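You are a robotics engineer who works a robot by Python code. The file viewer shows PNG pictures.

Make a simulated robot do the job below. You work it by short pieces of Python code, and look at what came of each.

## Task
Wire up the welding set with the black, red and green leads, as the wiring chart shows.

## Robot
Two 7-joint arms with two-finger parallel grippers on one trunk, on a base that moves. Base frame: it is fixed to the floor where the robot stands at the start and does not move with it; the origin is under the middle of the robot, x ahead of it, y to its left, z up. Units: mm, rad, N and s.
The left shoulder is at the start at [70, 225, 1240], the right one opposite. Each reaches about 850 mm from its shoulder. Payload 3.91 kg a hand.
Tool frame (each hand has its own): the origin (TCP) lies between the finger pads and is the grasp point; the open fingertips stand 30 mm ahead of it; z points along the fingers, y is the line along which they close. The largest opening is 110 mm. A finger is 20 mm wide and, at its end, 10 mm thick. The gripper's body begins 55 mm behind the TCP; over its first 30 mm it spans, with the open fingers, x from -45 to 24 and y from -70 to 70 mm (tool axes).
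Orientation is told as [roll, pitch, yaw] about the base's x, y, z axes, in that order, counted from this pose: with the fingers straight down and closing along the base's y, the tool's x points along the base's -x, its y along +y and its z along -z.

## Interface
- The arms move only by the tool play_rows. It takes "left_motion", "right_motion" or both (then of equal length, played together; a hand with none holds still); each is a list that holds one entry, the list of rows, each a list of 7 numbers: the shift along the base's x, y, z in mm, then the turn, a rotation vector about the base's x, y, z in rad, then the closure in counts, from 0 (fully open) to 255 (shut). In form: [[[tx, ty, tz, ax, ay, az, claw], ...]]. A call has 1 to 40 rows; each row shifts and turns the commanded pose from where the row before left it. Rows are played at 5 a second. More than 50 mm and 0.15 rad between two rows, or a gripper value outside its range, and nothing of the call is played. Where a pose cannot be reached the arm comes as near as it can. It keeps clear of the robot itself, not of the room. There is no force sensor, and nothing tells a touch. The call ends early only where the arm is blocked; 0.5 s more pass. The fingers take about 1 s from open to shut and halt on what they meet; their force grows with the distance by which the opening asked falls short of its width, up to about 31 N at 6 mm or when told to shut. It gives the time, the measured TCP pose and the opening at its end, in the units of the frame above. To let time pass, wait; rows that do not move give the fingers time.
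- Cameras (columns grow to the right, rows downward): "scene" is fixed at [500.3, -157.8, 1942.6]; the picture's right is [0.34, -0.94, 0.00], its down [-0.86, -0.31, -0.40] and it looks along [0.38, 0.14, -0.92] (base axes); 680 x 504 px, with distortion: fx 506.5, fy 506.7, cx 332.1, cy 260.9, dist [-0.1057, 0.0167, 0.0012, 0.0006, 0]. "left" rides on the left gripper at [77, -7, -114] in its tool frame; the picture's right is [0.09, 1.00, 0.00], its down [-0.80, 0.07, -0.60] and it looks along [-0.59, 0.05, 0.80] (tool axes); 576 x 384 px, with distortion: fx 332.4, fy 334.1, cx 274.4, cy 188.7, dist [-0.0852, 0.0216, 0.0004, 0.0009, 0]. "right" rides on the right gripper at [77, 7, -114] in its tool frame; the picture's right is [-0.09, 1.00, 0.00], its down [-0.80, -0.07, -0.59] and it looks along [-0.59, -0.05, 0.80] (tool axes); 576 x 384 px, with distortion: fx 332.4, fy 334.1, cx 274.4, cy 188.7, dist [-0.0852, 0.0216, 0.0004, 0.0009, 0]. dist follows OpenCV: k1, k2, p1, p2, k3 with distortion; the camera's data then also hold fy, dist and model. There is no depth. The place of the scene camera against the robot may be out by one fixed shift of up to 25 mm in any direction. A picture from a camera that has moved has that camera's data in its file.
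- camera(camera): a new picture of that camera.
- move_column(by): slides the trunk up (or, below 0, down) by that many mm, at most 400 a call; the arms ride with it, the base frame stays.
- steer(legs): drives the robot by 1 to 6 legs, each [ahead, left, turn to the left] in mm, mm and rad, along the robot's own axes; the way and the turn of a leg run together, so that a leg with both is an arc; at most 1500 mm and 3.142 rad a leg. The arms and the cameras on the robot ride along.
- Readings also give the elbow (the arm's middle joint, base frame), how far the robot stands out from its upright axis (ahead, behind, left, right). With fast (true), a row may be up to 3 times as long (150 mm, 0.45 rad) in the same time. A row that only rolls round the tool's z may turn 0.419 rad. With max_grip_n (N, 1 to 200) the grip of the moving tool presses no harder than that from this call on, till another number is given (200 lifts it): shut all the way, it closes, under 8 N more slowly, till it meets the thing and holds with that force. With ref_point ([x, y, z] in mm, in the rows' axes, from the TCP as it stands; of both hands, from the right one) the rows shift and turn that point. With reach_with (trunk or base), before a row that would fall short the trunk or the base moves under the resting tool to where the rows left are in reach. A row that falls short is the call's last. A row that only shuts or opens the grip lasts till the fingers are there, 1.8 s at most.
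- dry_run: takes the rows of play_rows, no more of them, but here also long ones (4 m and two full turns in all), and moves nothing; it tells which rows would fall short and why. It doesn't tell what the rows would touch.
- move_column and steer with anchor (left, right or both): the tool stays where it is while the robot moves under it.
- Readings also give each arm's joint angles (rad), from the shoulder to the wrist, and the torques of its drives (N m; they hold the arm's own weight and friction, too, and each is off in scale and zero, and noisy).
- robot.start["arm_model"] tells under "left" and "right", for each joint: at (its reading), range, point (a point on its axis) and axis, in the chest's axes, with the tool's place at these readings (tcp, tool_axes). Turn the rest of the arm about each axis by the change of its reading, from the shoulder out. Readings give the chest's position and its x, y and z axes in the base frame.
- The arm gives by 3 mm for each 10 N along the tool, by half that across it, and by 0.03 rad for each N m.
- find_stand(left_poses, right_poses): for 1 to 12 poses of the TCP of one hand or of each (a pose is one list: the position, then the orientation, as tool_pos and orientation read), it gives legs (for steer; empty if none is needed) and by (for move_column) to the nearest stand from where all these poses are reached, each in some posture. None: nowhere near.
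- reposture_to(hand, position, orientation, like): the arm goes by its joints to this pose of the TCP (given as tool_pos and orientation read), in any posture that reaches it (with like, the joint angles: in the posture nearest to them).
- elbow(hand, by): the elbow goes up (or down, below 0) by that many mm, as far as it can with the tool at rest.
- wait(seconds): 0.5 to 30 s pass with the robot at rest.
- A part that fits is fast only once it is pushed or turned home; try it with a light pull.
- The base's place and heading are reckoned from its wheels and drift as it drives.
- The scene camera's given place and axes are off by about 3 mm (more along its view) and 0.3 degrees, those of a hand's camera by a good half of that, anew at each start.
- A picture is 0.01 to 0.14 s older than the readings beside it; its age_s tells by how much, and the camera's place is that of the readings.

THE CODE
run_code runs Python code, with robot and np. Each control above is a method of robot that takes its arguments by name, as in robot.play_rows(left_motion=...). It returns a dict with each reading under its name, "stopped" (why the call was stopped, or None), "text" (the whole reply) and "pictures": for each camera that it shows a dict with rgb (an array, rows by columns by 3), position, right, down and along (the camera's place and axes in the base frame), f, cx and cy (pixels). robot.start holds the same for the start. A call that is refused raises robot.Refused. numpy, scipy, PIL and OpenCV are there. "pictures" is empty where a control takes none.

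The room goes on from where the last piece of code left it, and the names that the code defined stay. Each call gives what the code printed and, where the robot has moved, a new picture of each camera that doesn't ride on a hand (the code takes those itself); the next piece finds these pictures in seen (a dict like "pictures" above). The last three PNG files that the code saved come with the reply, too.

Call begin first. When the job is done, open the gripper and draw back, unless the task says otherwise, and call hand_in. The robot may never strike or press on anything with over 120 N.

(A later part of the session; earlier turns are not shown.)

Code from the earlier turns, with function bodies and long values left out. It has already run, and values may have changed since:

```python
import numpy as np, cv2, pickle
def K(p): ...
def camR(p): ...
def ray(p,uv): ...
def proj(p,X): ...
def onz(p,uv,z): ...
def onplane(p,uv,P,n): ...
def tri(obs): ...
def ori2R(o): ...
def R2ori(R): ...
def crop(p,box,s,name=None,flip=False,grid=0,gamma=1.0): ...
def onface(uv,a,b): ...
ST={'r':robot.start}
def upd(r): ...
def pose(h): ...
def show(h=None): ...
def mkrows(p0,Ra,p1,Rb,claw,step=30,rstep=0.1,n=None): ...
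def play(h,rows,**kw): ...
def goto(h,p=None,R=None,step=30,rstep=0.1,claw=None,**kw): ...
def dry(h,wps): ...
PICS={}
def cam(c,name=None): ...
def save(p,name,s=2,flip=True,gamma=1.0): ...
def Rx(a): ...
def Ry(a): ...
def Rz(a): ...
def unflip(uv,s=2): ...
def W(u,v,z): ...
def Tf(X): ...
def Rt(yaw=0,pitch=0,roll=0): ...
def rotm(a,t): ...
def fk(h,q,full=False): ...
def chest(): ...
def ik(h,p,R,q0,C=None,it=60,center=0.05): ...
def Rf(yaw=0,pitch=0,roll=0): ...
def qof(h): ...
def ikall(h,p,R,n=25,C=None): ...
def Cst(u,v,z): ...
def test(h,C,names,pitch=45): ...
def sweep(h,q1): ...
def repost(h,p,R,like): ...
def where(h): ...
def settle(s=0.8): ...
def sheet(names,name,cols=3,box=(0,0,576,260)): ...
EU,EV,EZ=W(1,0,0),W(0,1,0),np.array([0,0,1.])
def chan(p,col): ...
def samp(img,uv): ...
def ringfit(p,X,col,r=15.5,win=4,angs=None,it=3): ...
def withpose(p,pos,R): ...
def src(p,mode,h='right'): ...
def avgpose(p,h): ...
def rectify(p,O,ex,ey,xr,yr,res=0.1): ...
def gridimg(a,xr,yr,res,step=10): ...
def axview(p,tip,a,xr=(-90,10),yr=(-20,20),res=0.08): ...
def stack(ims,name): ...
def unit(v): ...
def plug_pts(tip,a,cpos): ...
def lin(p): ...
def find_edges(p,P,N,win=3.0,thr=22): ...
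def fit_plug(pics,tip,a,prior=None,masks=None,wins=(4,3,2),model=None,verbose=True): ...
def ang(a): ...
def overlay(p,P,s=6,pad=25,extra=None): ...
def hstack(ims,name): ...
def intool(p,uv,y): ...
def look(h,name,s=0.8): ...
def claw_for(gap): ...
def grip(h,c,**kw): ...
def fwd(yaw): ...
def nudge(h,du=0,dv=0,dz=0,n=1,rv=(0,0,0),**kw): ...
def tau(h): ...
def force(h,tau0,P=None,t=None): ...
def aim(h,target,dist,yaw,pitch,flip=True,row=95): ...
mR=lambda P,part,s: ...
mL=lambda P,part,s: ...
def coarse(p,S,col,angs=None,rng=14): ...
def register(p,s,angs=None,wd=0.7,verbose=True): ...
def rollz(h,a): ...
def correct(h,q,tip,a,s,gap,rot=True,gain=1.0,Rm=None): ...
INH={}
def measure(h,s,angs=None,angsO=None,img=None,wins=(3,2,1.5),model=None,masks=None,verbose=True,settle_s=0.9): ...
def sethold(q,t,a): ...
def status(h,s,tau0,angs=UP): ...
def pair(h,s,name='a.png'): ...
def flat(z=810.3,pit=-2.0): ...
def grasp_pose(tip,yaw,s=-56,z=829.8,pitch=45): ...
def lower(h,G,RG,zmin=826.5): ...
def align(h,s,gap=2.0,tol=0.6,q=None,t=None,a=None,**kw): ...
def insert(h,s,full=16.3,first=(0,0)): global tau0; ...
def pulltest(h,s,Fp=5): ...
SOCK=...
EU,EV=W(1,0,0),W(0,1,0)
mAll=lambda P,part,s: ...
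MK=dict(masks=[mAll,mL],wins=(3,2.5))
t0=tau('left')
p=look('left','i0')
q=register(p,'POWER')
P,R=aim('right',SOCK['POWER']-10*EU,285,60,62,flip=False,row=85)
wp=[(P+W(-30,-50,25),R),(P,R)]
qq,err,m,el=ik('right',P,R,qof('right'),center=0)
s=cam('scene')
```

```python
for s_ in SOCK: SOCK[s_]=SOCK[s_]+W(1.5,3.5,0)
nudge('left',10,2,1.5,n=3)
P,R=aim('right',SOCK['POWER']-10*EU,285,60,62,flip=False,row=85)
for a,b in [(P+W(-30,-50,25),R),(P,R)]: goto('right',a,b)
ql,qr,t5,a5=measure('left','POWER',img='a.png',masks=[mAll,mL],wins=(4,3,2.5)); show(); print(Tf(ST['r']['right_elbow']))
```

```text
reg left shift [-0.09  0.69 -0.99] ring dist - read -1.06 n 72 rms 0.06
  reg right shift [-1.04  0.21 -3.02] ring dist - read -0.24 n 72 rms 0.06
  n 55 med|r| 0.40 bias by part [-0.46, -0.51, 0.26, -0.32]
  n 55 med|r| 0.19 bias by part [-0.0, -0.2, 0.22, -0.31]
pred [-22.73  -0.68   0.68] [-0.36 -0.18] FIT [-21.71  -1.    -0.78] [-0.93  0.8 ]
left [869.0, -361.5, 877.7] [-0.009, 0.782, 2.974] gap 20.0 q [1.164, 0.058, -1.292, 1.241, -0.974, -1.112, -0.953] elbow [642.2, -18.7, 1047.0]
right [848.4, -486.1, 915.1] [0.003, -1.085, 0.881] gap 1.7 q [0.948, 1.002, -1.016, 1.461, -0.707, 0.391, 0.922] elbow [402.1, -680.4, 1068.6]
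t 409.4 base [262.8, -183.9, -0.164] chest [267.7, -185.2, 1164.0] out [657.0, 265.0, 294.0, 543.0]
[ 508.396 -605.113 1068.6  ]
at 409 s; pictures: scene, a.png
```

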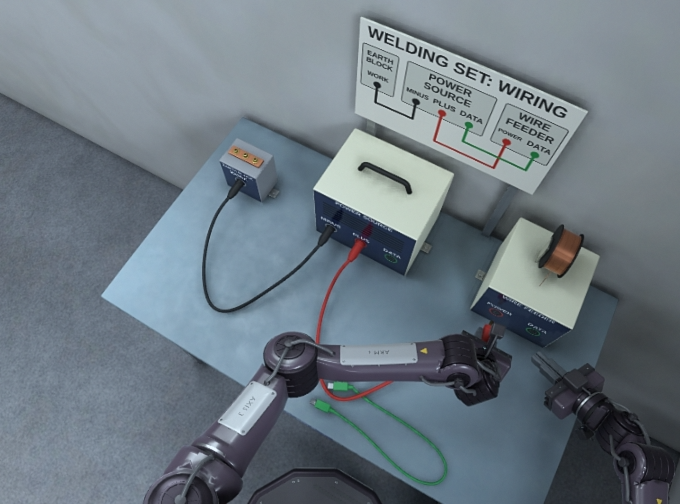

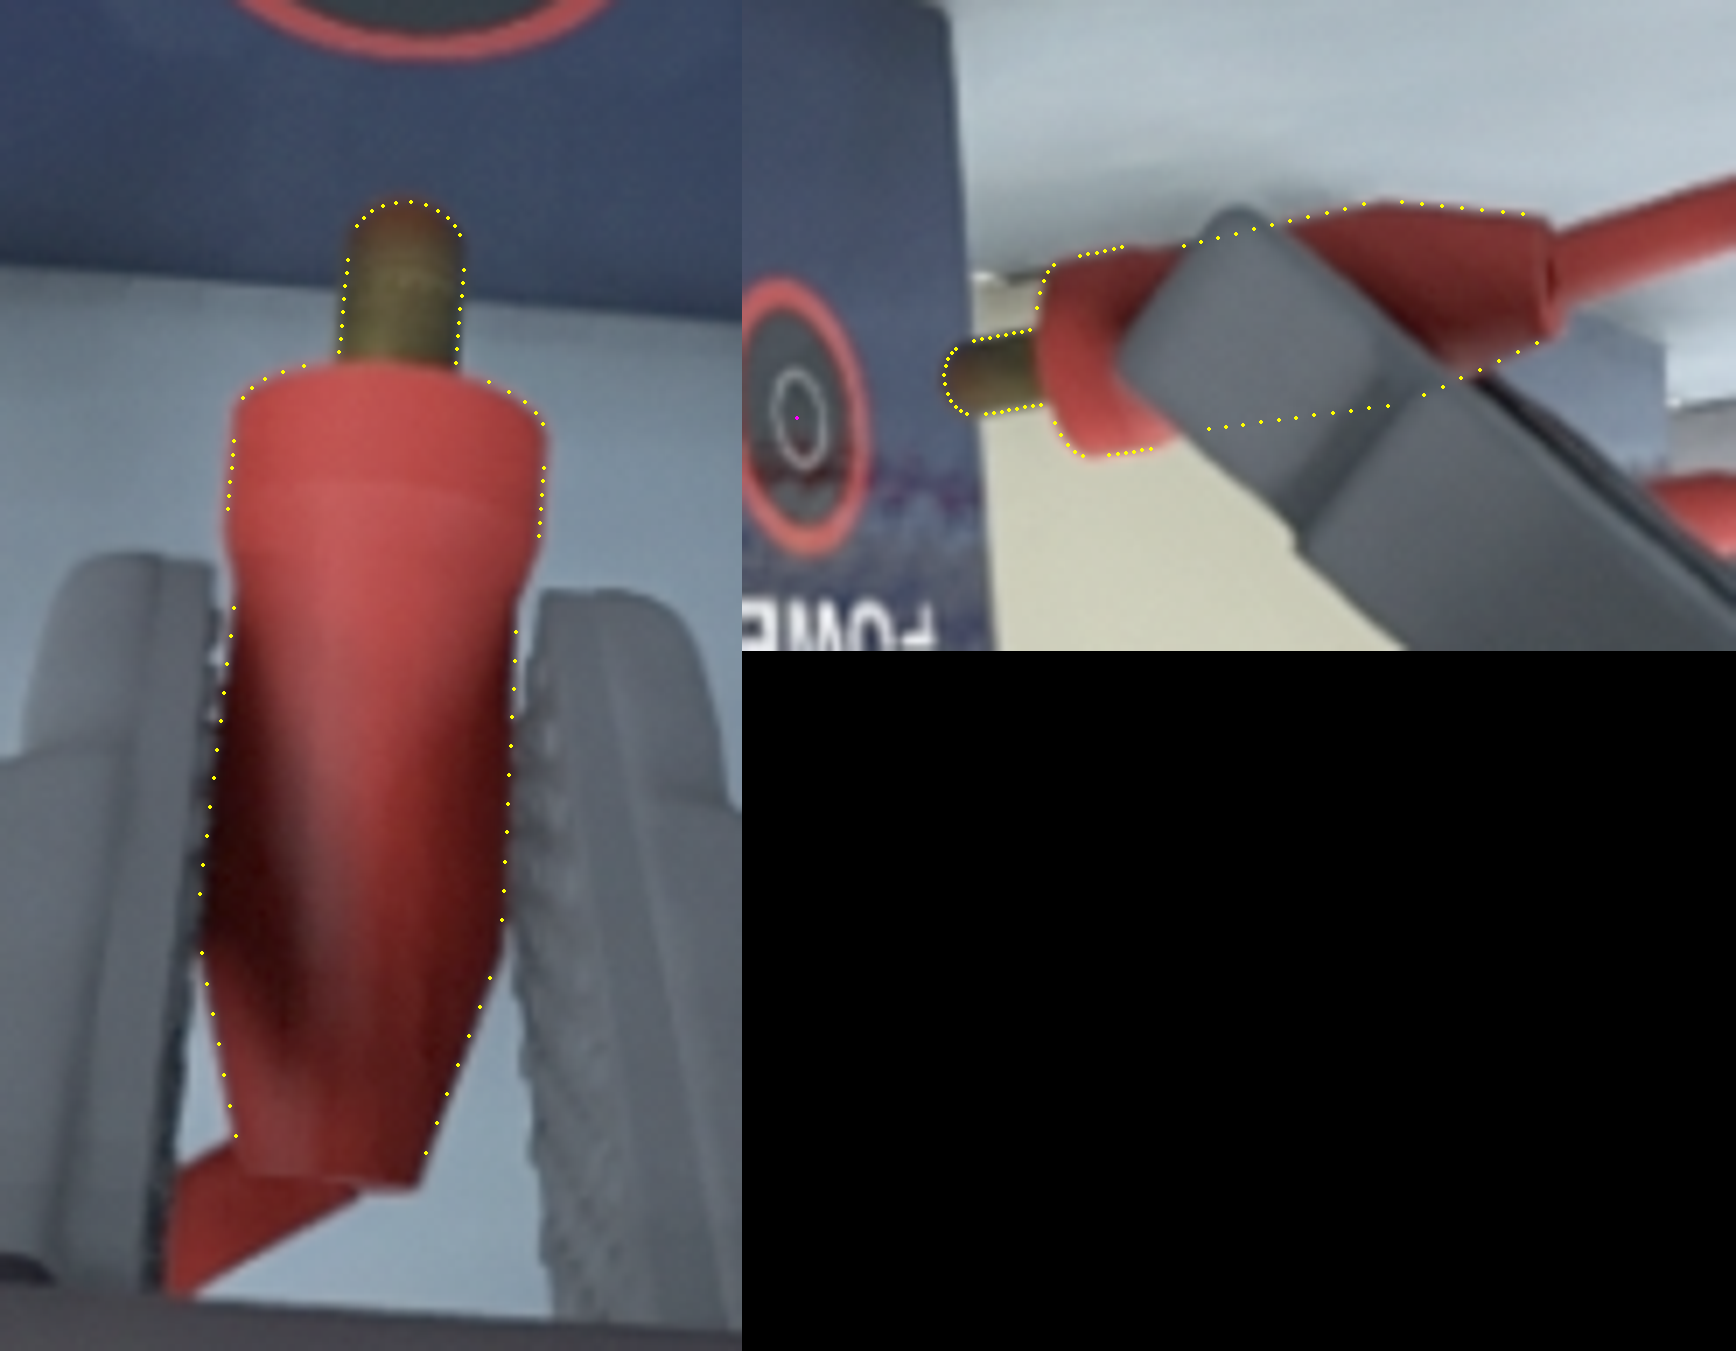

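```python
sethold(ql,t5,a5)
correct('left',ql,t5,a5,'POWER',5.5,gain=0.7)
ql,qr,t5,a5=measure('left','POWER',verbose=False,**MK)
ql,t5,a5=align('left','POWER',q=ql,t=t5,a=a5,tol=0.8,**MK)
e=Tf(t5-SOCK['POWER'])
if np.hypot(e[1],e[2])<1.1 and np.abs(ang(a5)).max()<1.2:
    ok=insert('left','POWER',first=(-0.5*e[1],-0.5*e[2])); pair('left','POWER','b.png')
```

```text
in hand {'t': array([24.63 ,  1.227, 52.469]), 'a': array([0.719, 0.02 , 0.695])}
pred [-5.55 -0.58 -0.52] [-0.28  0.24] FIT [-5.51 -0.45 -0.59] [-0.12 -0.04]
pred [-1.6  -0.42 -0.28] [-0.3   0.26] FIT [-1.62 -0.31 -0.17] [-0.18 -0.07]
tip [ 0.83 -0.8   1.53] ang [-0.29  0.21] F [-1.   0.5  0. ] tcp [ 939.3 -213.6  880.8] gap 20.0
tip [ 3.98 -0.12  0.15] ang [-0.35  0.05] F [-1.9 -0.1 -1.7] tcp [ 942.4 -212.6  879.6] gap 20.0
tip [ 5.25 -0.14  0.19] ang [-0.29 -0.05] F [-6.6  1.7 -1.8] tcp [ 943.7 -213.1  879.6] gap 20.0
tip [ 9.43 -0.19 -0.08] ang [-0.29 -0.06] F [-5.   1.2 -2. ] tcp [ 948.3 -213.   879.2] gap 20.0
tip [ 9.84 -0.16 -0.02] ang [-0.22  0.22] F [-7.2  2.2  0.4] tcp [ 948.4 -213.4  879.3] gap 20.0
tip [10.18 -0.16  0.09] ang [-0.33 -0.1 ] F [-9.3  1.9 -1.1] tcp [ 948.8 -213.4  879.7] gap 20.0
tip [10.88 -0.17  0.18] ang [-0.33 -0.26] F [-13.2   2.9  -0.9] tcp [ 950.  -212.8  880.4] gap 20.0
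tip [11.27 -0.19  0.02] ang [-0.33 -0.34] F [-15.4   3.7  -1. ] tcp [ 950.3 -212.8  880.4] gap 20.0
tip [11.96 -0.23  0.01] ang [-0.58 -0.46] F [-18.    3.   -1.4] tcp [ 950.  -212.3  879.5] gap 20.0
tip [12.12 -0.23 -0.01] ang [-0.59 -0.48] F [-18.7   3.1  -1.3] tcp [ 950.2 -212.2  879.6] gap 20.0
tip [15.19 -0.2   0.08] ang [-0.44 -0.32] F [-14.    1.9  -2.3] tcp [ 953.7 -212.8  880.2] gap 20.0
tip [15.84 -0.18 -0.05] ang [-0.36 -0.27] F [-15.5   2.8  -1.7] tcp [ 954.6 -213.   879.9] gap 20.0
tip [16.19 -0.19  0.08] ang [-0.39 -0.34] F [-20.1   3.8  -1.6] tcp [ 955.2 -212.3  880. ] gap 20.0
tip [16.25 -0.21 -0.05] ang [-0.32 -0.47] F [-23.6   5.3  -1.8] tcp [ 955.2 -212.4  880.1] gap 20.0
home
at 431 s; pictures: scene, a.png, b.png
```

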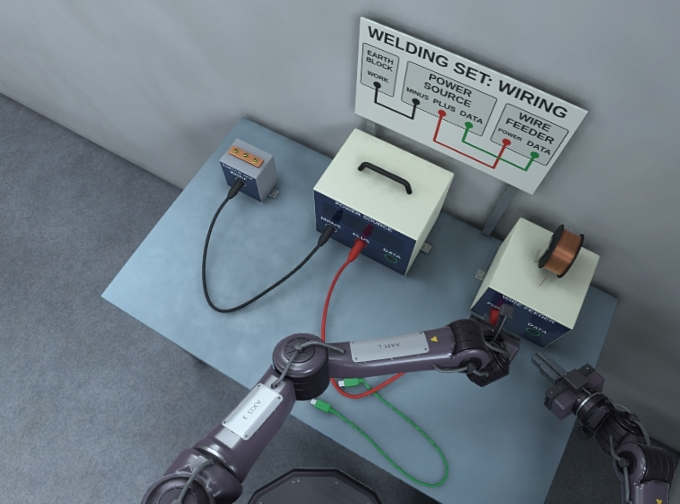

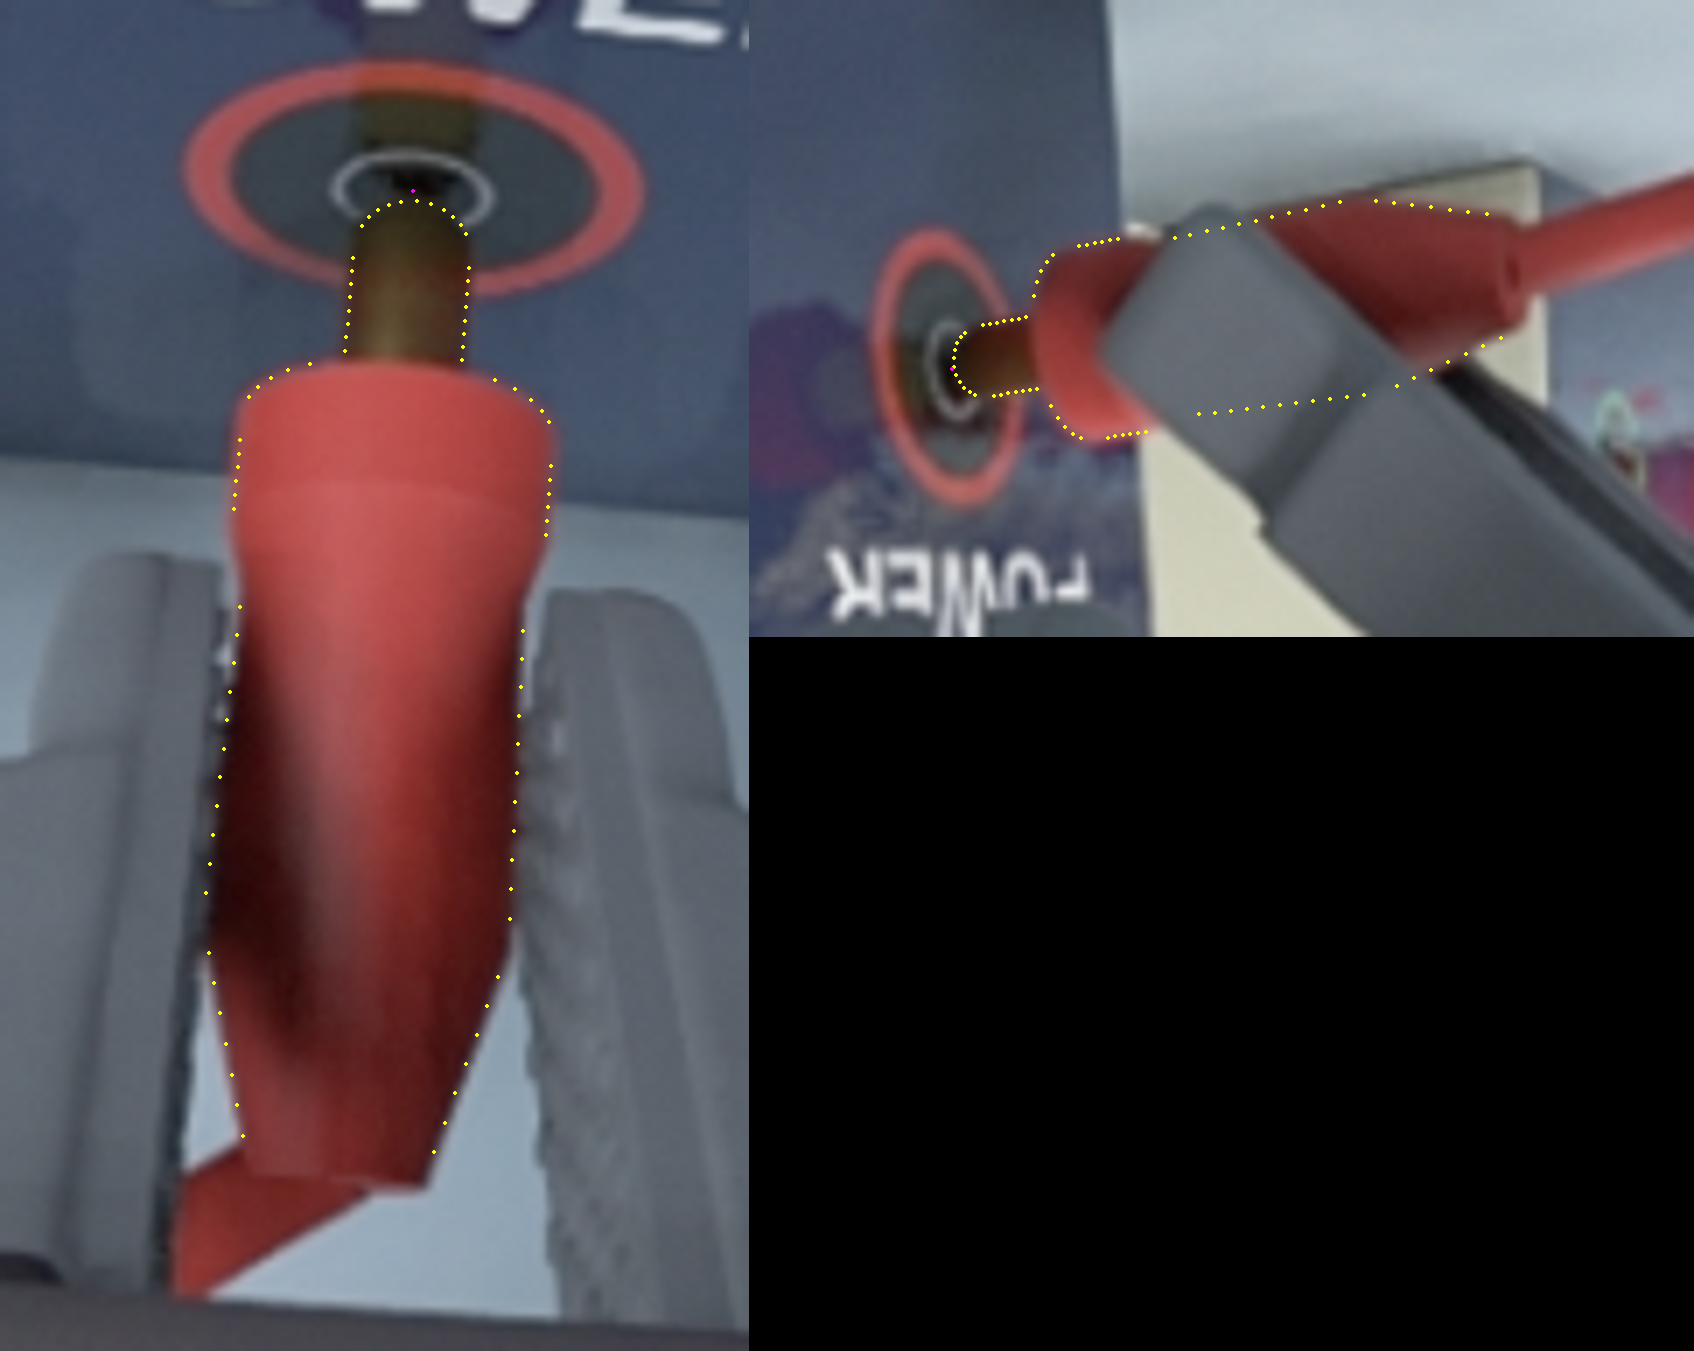

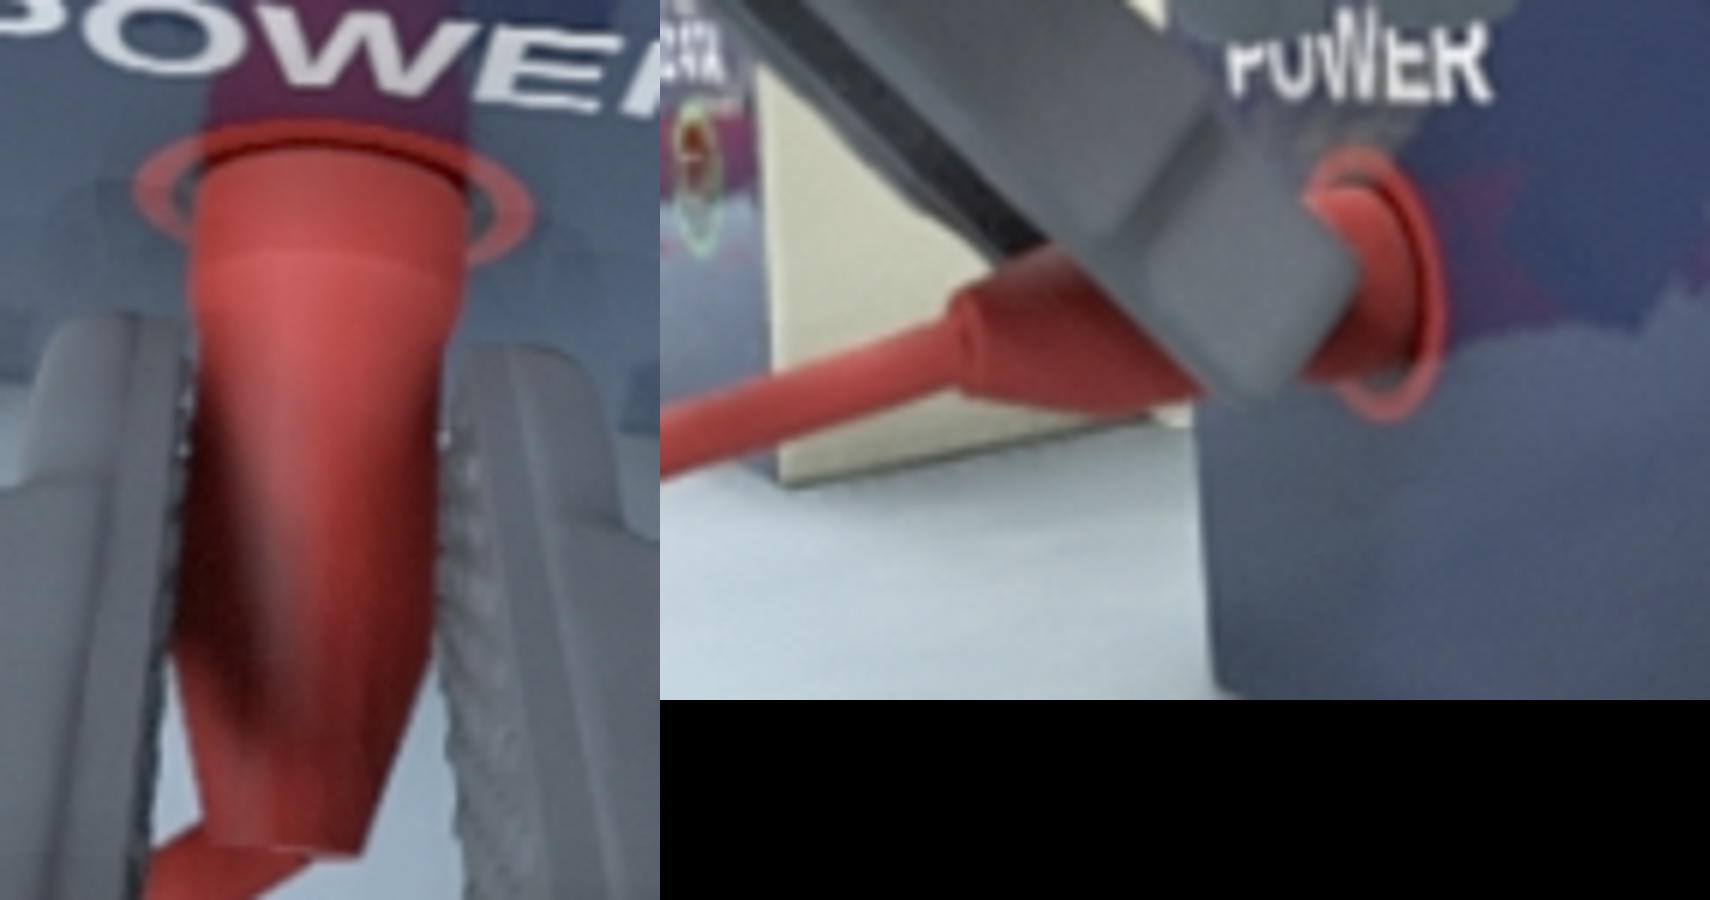

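```python
if pulltest('left','POWER'):
    grip('left',claw_for(36))
    nudge('left',-12,0,40,n=5)
    pr=look('right','d1'); save(pr,'a.png')
    nudge('left',-45,0,45,n=4)
    goto('right',W(860,-400,1010),Rt(45,52))
    wp=[(W(800,-80,960),Rf(-20,45)),(W(720,30,920),Rf(-50,35))]
    t=dry('left',wp);print(t)
    if 'short' not in t:
        for a,b in wp: goto('left',a,b)
        p=look('left','g2'); save(p,'b.png',flip=False); show()
```

```text
tip [16.17 -0.19  0.11] ang [-0.28 -0.47] F [-22.8   5.   -2.4] tcp [ 955.3 -212.4  880.1] gap 20.0
tip [16.18 -0.23  0.13] ang [-0.31 -0.35] F [-16.4   3.   -2.5] tcp [ 955.2 -212.4  880. ] gap 20.0
tip [16.32 -0.22 -0.13] ang [-0.36 -0.11] F [-6.4  0.1 -2.4] tcp [ 955.5 -212.9  879.1] gap 20.0
tip [16.39 -0.28 -0.25] ang [-0.44 -0.05] F [-3.9 -0.  -2.4] tcp [ 955.5 -212.9  879.1] gap 20.0
tip [16.43 -0.29 -0.32] ang [-0.44 -0.04] F [-4.2  0.2 -2.3] tcp [ 955.5 -212.9  879. ] gap 20.0
tip [16.34 -0.3  -0.06] ang [-0.64  0.12] F [ 1.5 -2.4 -2.7] tcp [ 954.  -212.9  879.3] gap 20.0
tip [16.38 -0.31 -0.13] ang [-0.64  0.22] F [ 4.6 -2.9 -2.8] tcp [ 954.1 -212.9  879.3] gap 20.0
tip [16.29 -0.22  0.1 ] ang [-0.51  0.39] F [ 8.5 -3.8 -3. ] tcp [ 954.5 -212.6  879.3] gap 20.0
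held True
tip [16.23 -0.24  0.12] ang [-0.69  0.17] F [-1.8 -1.6 -1.8] tcp [ 955.2 -212.2  879.4] gap 20.0
gap 35.8
every row is in reach
left [715.7, -90.0, 918.1] [0.001, 0.615, 2.108] gap 35.8 q [1.567, 1.33, -1.669, 2.3, -0.878, -0.112, -1.534] elbow [501.4, 297.4, 1160.0]
right [782.3, -535.1, 1011.7] [-0.009, -0.905, 0.632] gap 1.7 q [1.075, 1.326, -0.935, 1.852, -0.874, 0.18, 1.326] elbow [333.5, -714.3, 1129.3]
t 453.4 base [262.8, -183.9, -0.164] chest [266.3, -183.1, 1159.4] out [598.0, 265.0, 579.0, 583.0]
at 453 s; pictures: scene, a.png, b.png
```

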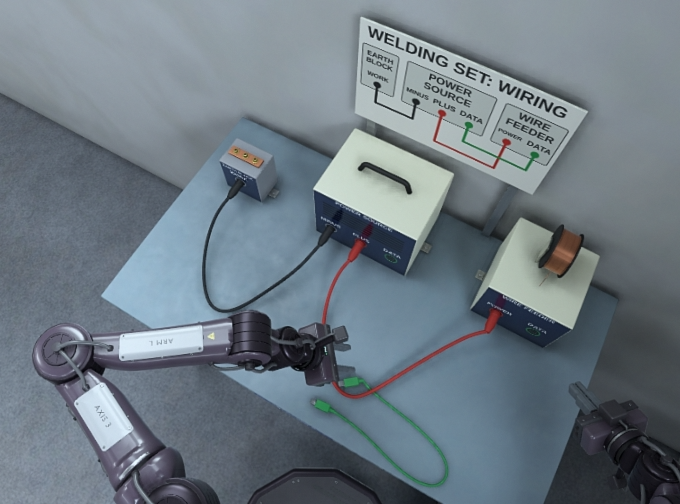

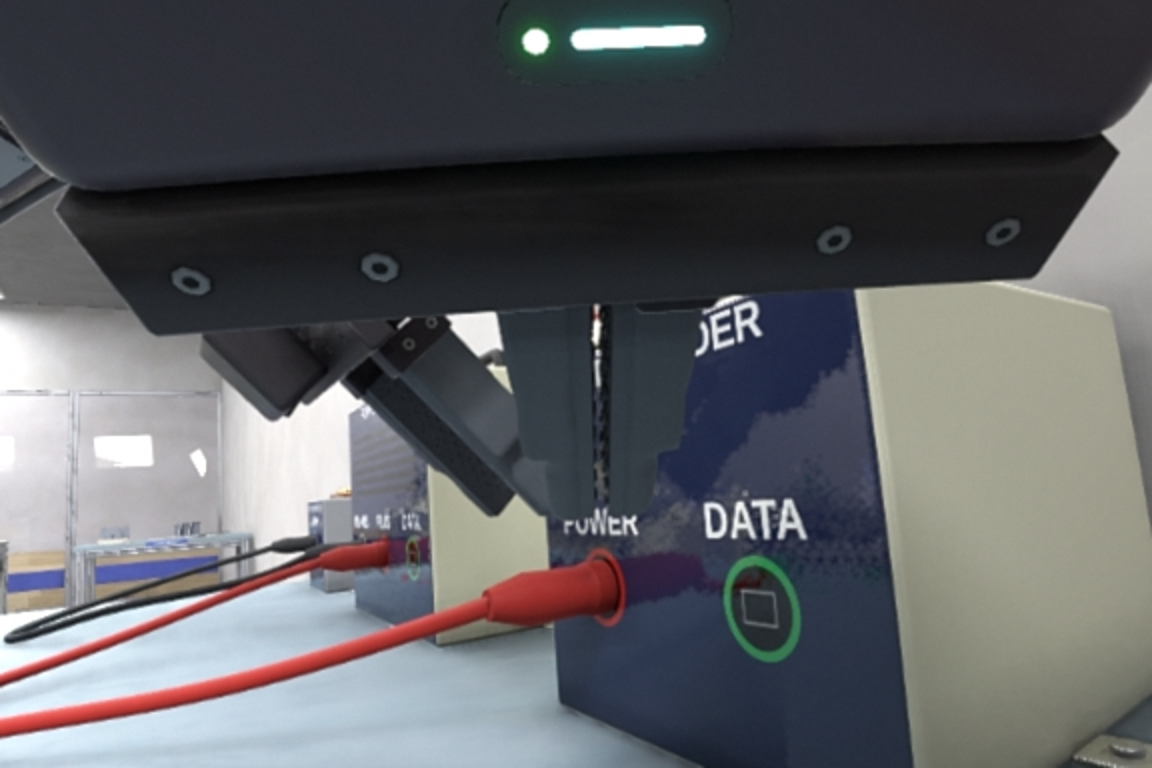

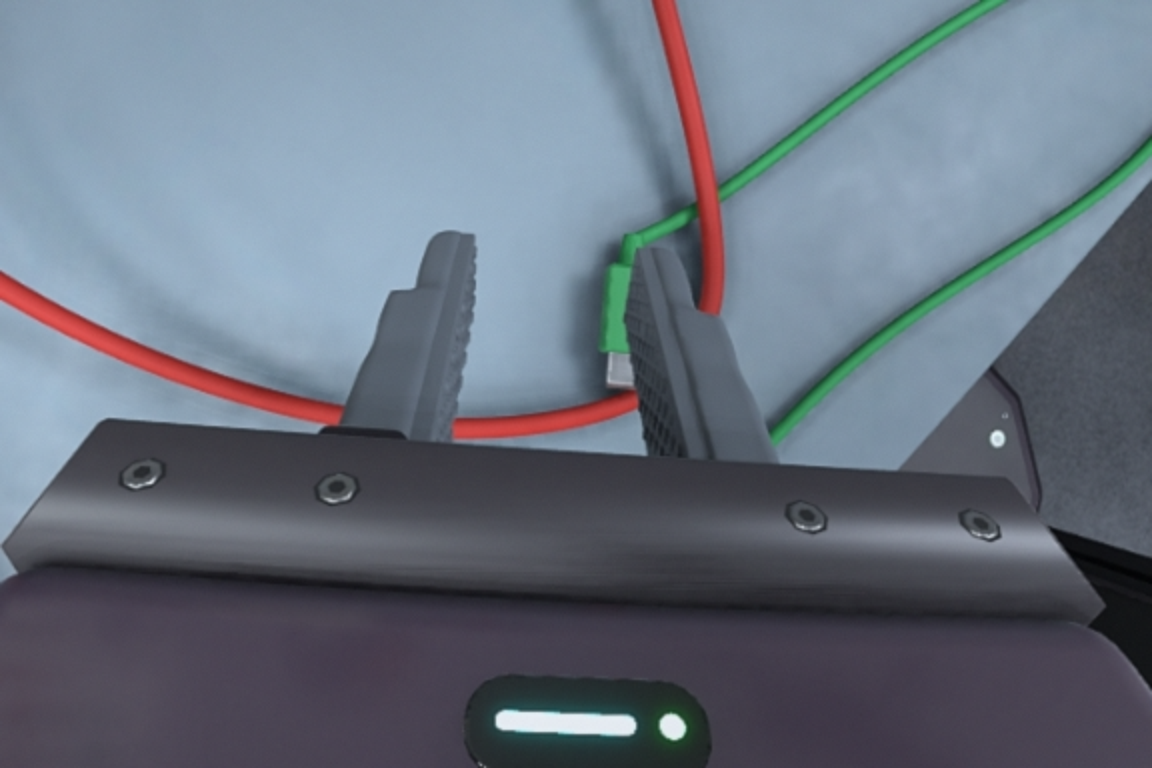

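```python
goto('left',W(760,130,980),Rf(-20,40))
r=upd(robot.steer(legs=[[0,150,0]])); print(Tf(np.r_[ST['r']['robot x, y, heading'][:2],0]),ST['r']['robot x, y, heading'])
goto('right',W(800,-160,1000),Rt(50,48))
print(rollz('right',-np.pi)); grip('right',claw_for(70)); show()
vs=[((720,-60,900),60,30),((705,-55,880),120,42),((680,-25,880),110,15),((640,-50,880),95,42),((640,-10,880),60,15)]
t=dry('right',[(W(*P),Rf(y,pt)) for P,y,pt in vs]); print(t)
if 'short' not in t:
  for i,(P,y,pt) in enumerate(vs):
    goto('right',W(*P),Rf(y,pt)); look('right','G%d'%i)
  sheet(['G%d'%i for i in range(5)],'a.png'); show('right')
```

```text
[288.243  13.832   0.   ] [286.6, -33.7, -0.154]
True
gap 69.7
left [794.2, 155.5, 981.5] [0.002, 0.694, 2.623] gap 35.8 q [1.646, 1.525, -1.531, 2.302, -1.012, -0.199, -1.197] elbow [470.9, 465.8, 1163.9]
right [763.7, -290.2, 998.3] [-0.002, 0.83, -2.436] gap 69.7 q [1.274, 1.3, -1.166, 2.103, -0.881, 0.052, -1.63] elbow [368.1, -562.8, 1137.8]
t 463.0 base [286.6, -33.7, -0.155] chest [289.2, -36.2, 1159.1] out [565.0, 265.0, 592.0, 581.0]
every row is in reach
goto err right [-2.191  0.151  2.1  ] [-0.001  0.009 -0.003]
goto err right [-1.565  2.886  0.7  ] [ 0.002 -0.001 -0.002]
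right [628.9, -113.6, 880.9] [0.0, 0.262, -2.261] gap 69.7 q [1.609, 0.559, -1.681, 2.229, -1.264, -0.185, -0.965] elbow [559.4, -449.7, 1163.9]
t 477.9 base [286.6, -33.7, -0.155] chest [290.9, -34.5, 1155.9] out [506.0, 265.0, 593.0, 430.0]
at 478 s; pictures: scene, a.png
```

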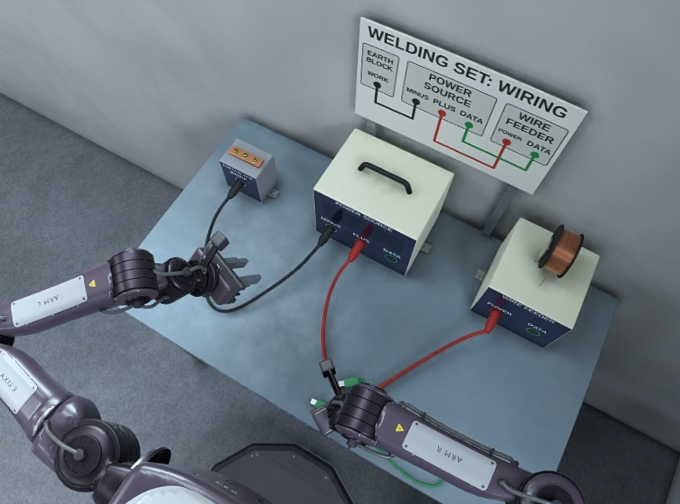

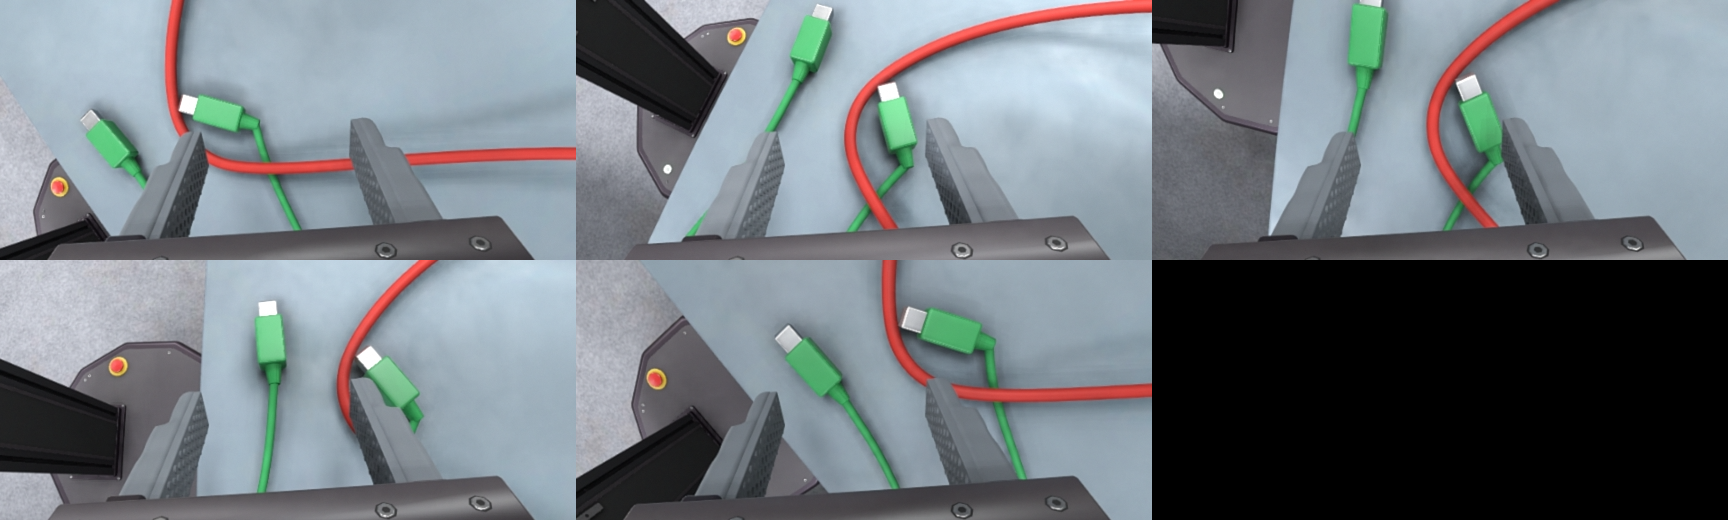

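```python
k=PICS
stack([crop(k['G0'],(65,80,285,200),7,grid=10),crop(k['G4'],(185,35,435,150),6.2,grid=10)],'a.png')
hstack([crop(k['G3'],(235,30,305,135),9,grid=10),crop(k['G1'],(285,70,355,180),9,grid=10),crop(k['G2'],(290,65,360,175),9,grid=10)],'b.png')
```

```text
at 478 s; pictures: a.png, b.png
```

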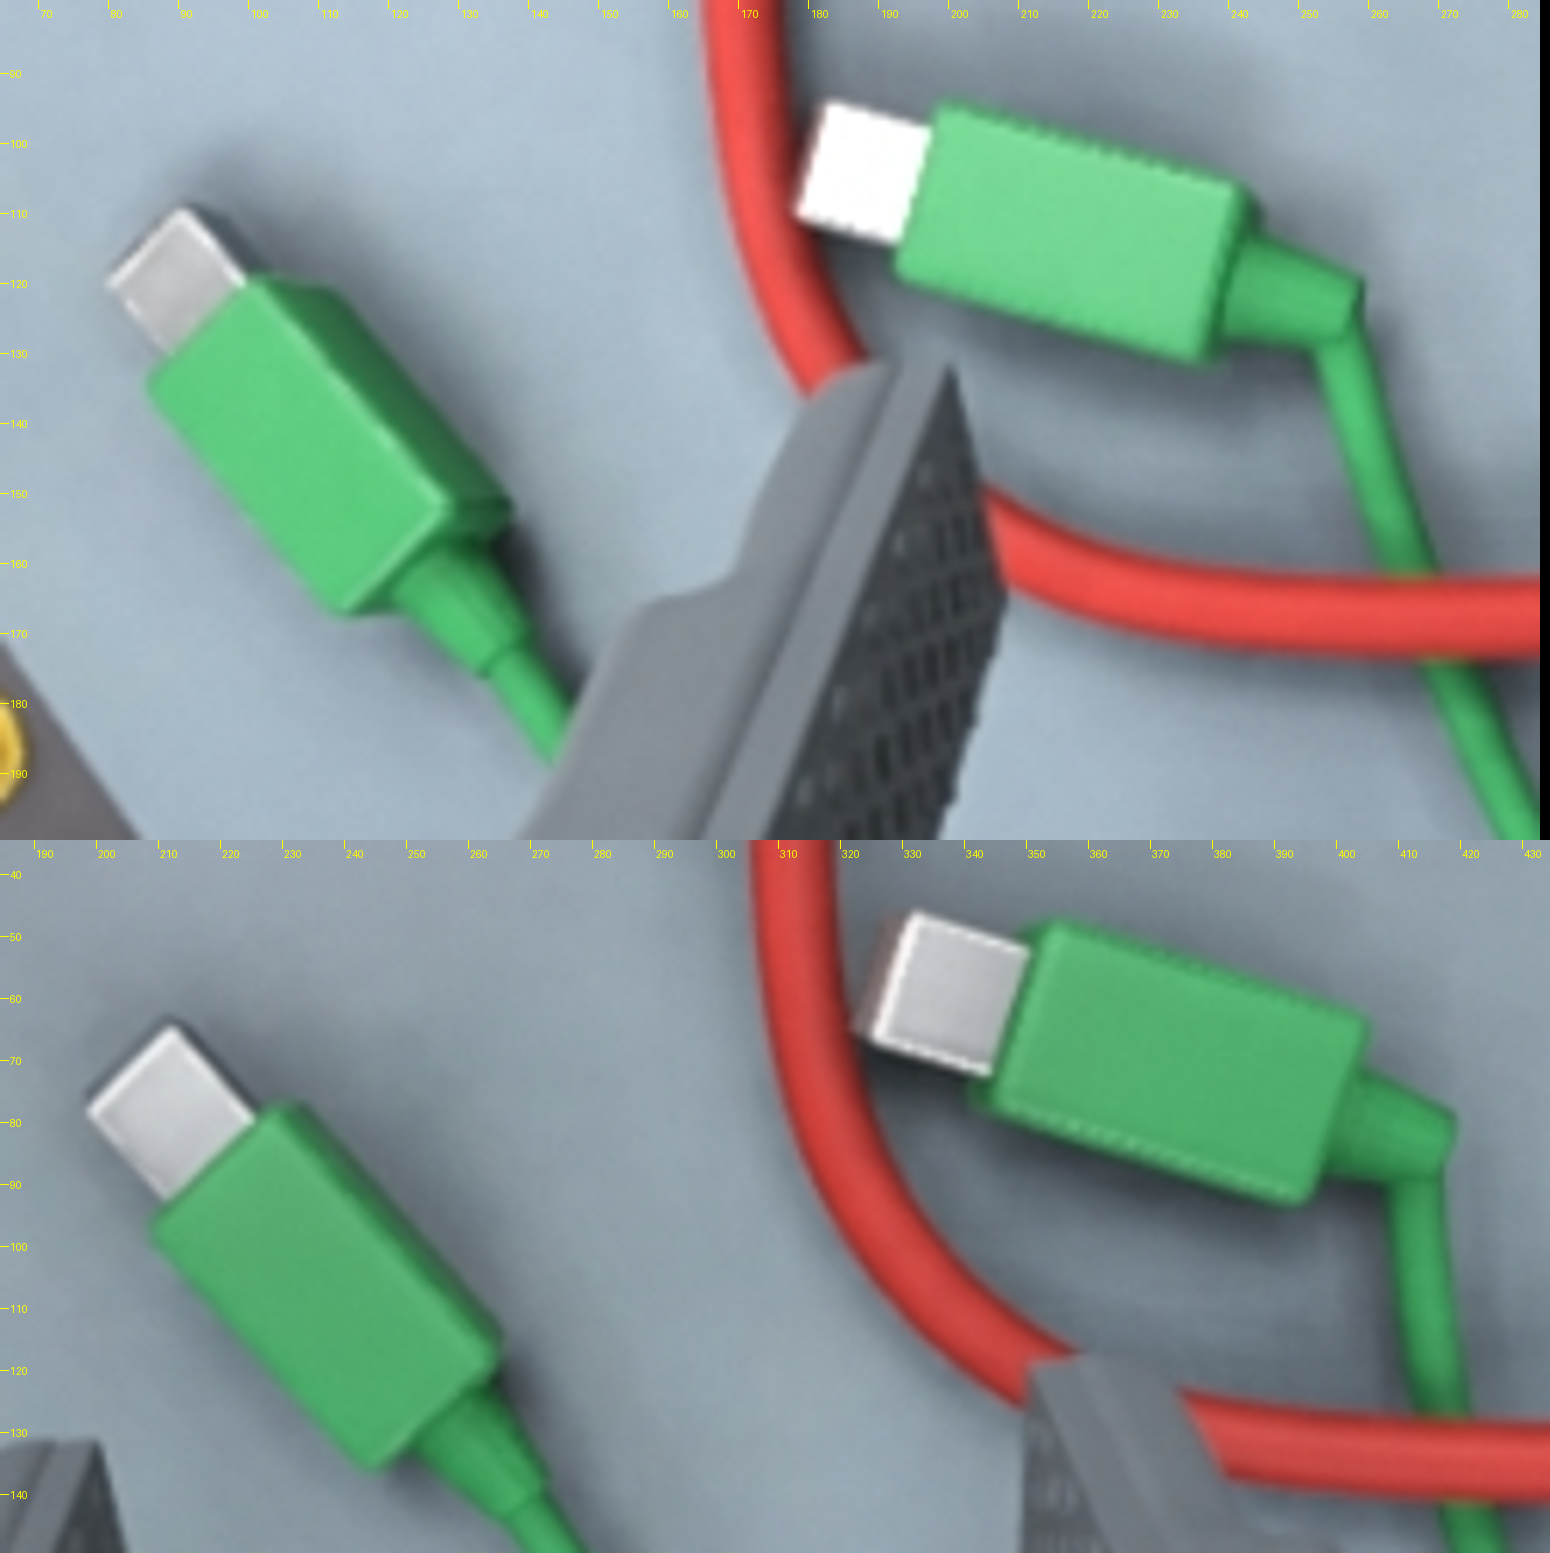

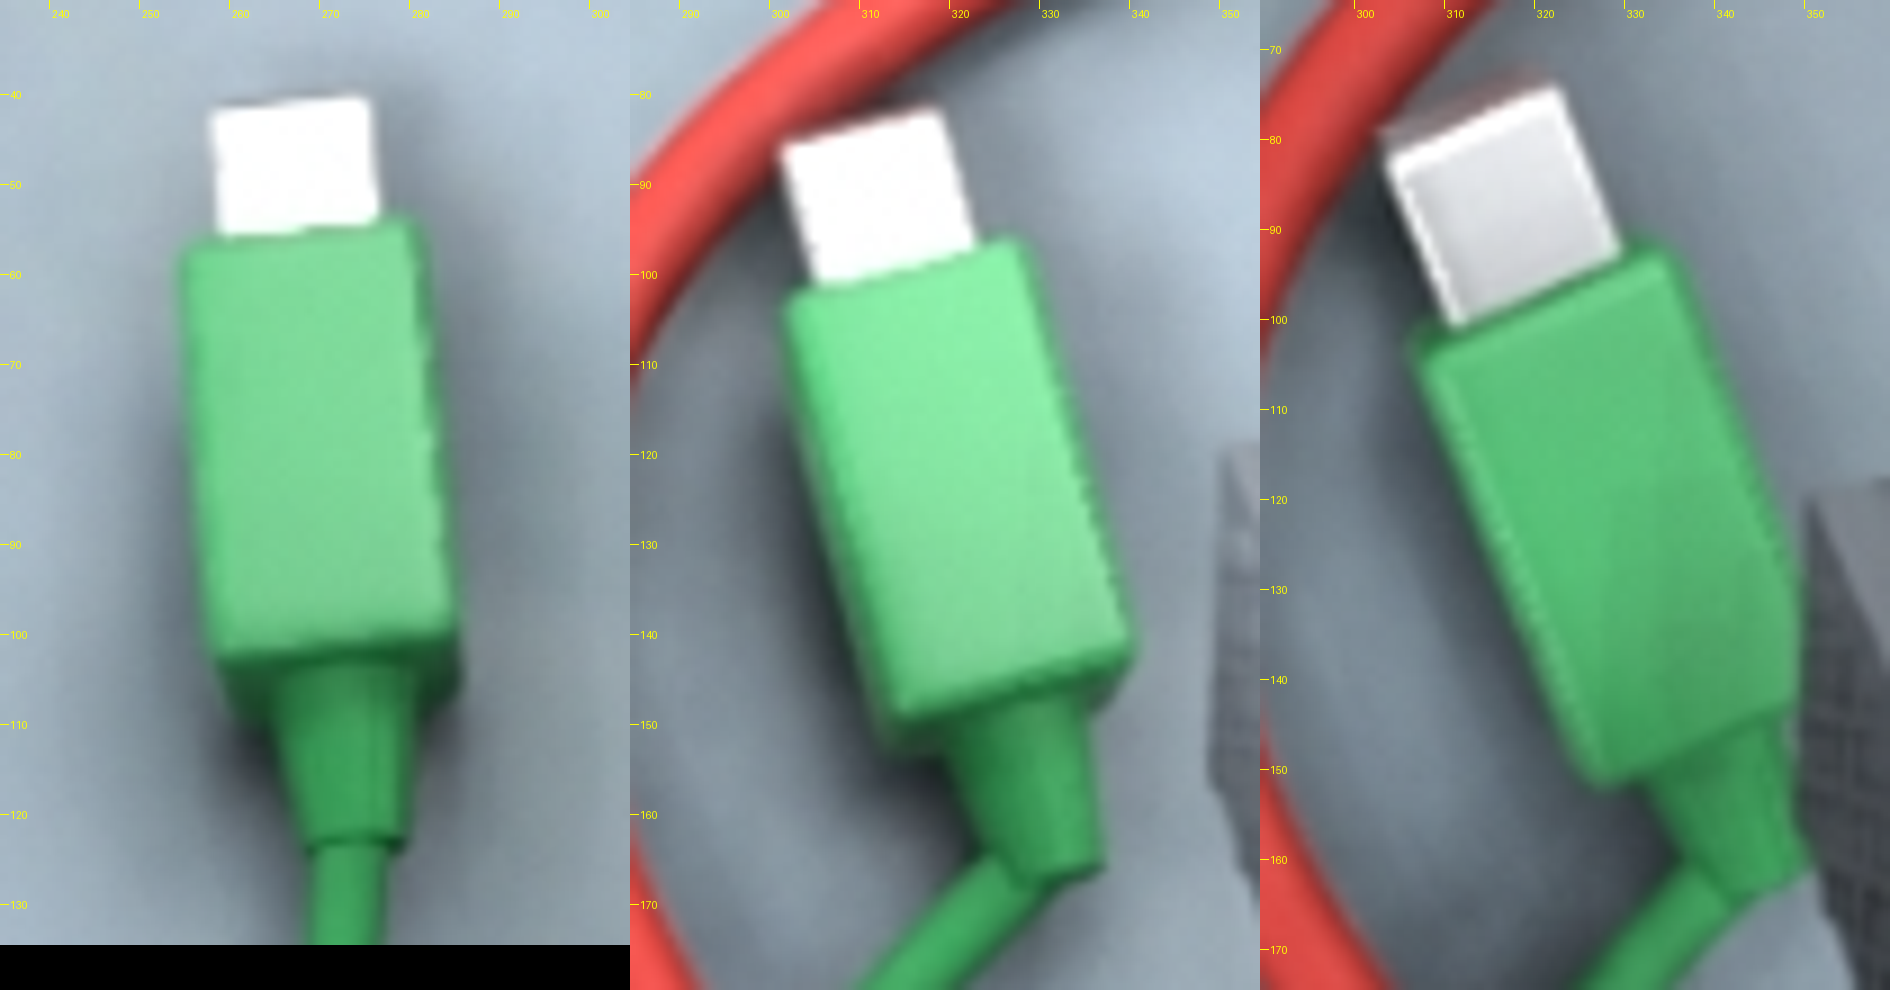

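```python
cn={'tipL':[(80,120),(198.5,78),(258,41.7)],'tipR':[(90.5,109),(212,64),(275,40.3)],
'FL':[(85.5,134.5),(209,97.5),(254.5,57)],'FR':[(100.5,119.5),(229,77.5),(280.5,54)],'RL':[(113,167),(244,136.5),(258.5,103)],'RR':[(128.5,151),(264.5,118),(284.5,100)],'cone':[(136.5,173),(269,141),(274,123)]}
CN={}
for n,u in cn.items(): CN[n],e=tri(list(zip([k['G0'],k['G4'],k['G3']],u))); print('near',n,Tf(CN[n]).round(1),e)
cf={'tipL':[(178,110.5),(325,66.5),(301,86),(303.5,82)],'tipR':[(182.7,94),(332,46),(318.5,81.5),(322.5,74.5)],
'FL':[(192,118.5),(344.5,77),(301.5,102.5),(307.5,103.5)],'FR':[(198.5,93.5),(353.5,47.5),(327.5,95.5),(335,92)],'RL':[(236.5,132),(395,93.5),(314,149.5),(328,152)],'RR':[(242,106),(405.5,63),(340.5,141.5)]}
CF={}
for n,u in cf.items(): CF[n],e=tri(list(zip([k['G0'],k['G4'],k['G1'],k['G2']],u))); print('far',n,Tf(CF[n]).round(1),e)
for C in(CN,CF): print('tipw',np.linalg.norm(C['tipL']-C['tipR']),'W',np.linalg.norm(C['FL']-C['FR']),np.linalg.norm(C['RL']-C['RR']),'L',np.linalg.norm(C['FL']-C['RL']),np.linalg.norm(C['FR']-C['RR']),'tip len',np.linalg.norm(((C['tipL']+C['tipR']-C['FL']-C['FR'])/2)[:2]),ang(unit(C['FL']+C['FR']-C['RL']-C['RR'])))
# socket rectangle
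p=k['ps2']; c=onplane(p,(255.5,165.5),W(989.7,0,0),EU)
f=ringfit(p,c,'g',r=14.6); print(f['r'],Tf(f['X']))
sc=14.6/f['r']; a=rectify(p,f['X'],-EV/sc,-EZ/sc,(-18,18),(-18,18),0.04); gridimg(a,(-18,18),(-18,18),0.04,2).save('a.png')
```

```text
near tipL [620.9  46.3 811.4] [0.6, 0.75, 1.18]
near tipR [631.9  47.8 810.8] [0.75, 0.71, 1.34]
near FL [619.6  34.1 814.5] [0.51, 0.51, 1.0]
near FR [635.9  35.7 815.4] [0.94, 0.78, 1.35]
near RL [622.8   4.  814.4] [0.68, 0.72, 1.35]
near RR [639.2   6.  814.8] [0.94, 0.5, 1.39]
near cone [632.6  -7.7 809.6] [0.47, 0.63, 1.05]
far tipL [683.4   9.8 812. ] [0.42, 0.37, 0.08, 0.26]
far tipR [692.5  16.8 812.7] [0.32, 0.42, 0.05, 0.33]
far FL [689.   -0.9 815. ] [0.5, 0.5, 0.16, 0.16]
far FR [701.8   9.8 815.3] [0.06, 0.4, 0.01, 0.44]
far RL [708.8 -25.  814.9] [0.86, 0.35, 0.21, 0.78]
far RR [721.3 -13.5 815. ] [0.35, 0.33, 0.07]
tipw 11.14723649303129 W 16.403376858544835 16.51094552952473 L 30.293674230095547 29.93353846992391 tip len 12.161226476638321 [96.28  0.74]
tipw 11.464565586955528 W 16.687526479509472 17.00548667790217 L 31.241321383277317 30.368272404695013 tip len 11.579003883584658 [129.75   0.42]
14.835844801145635 [989.7    34.453 860.696]
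at 478 s; pictures: a.png
```

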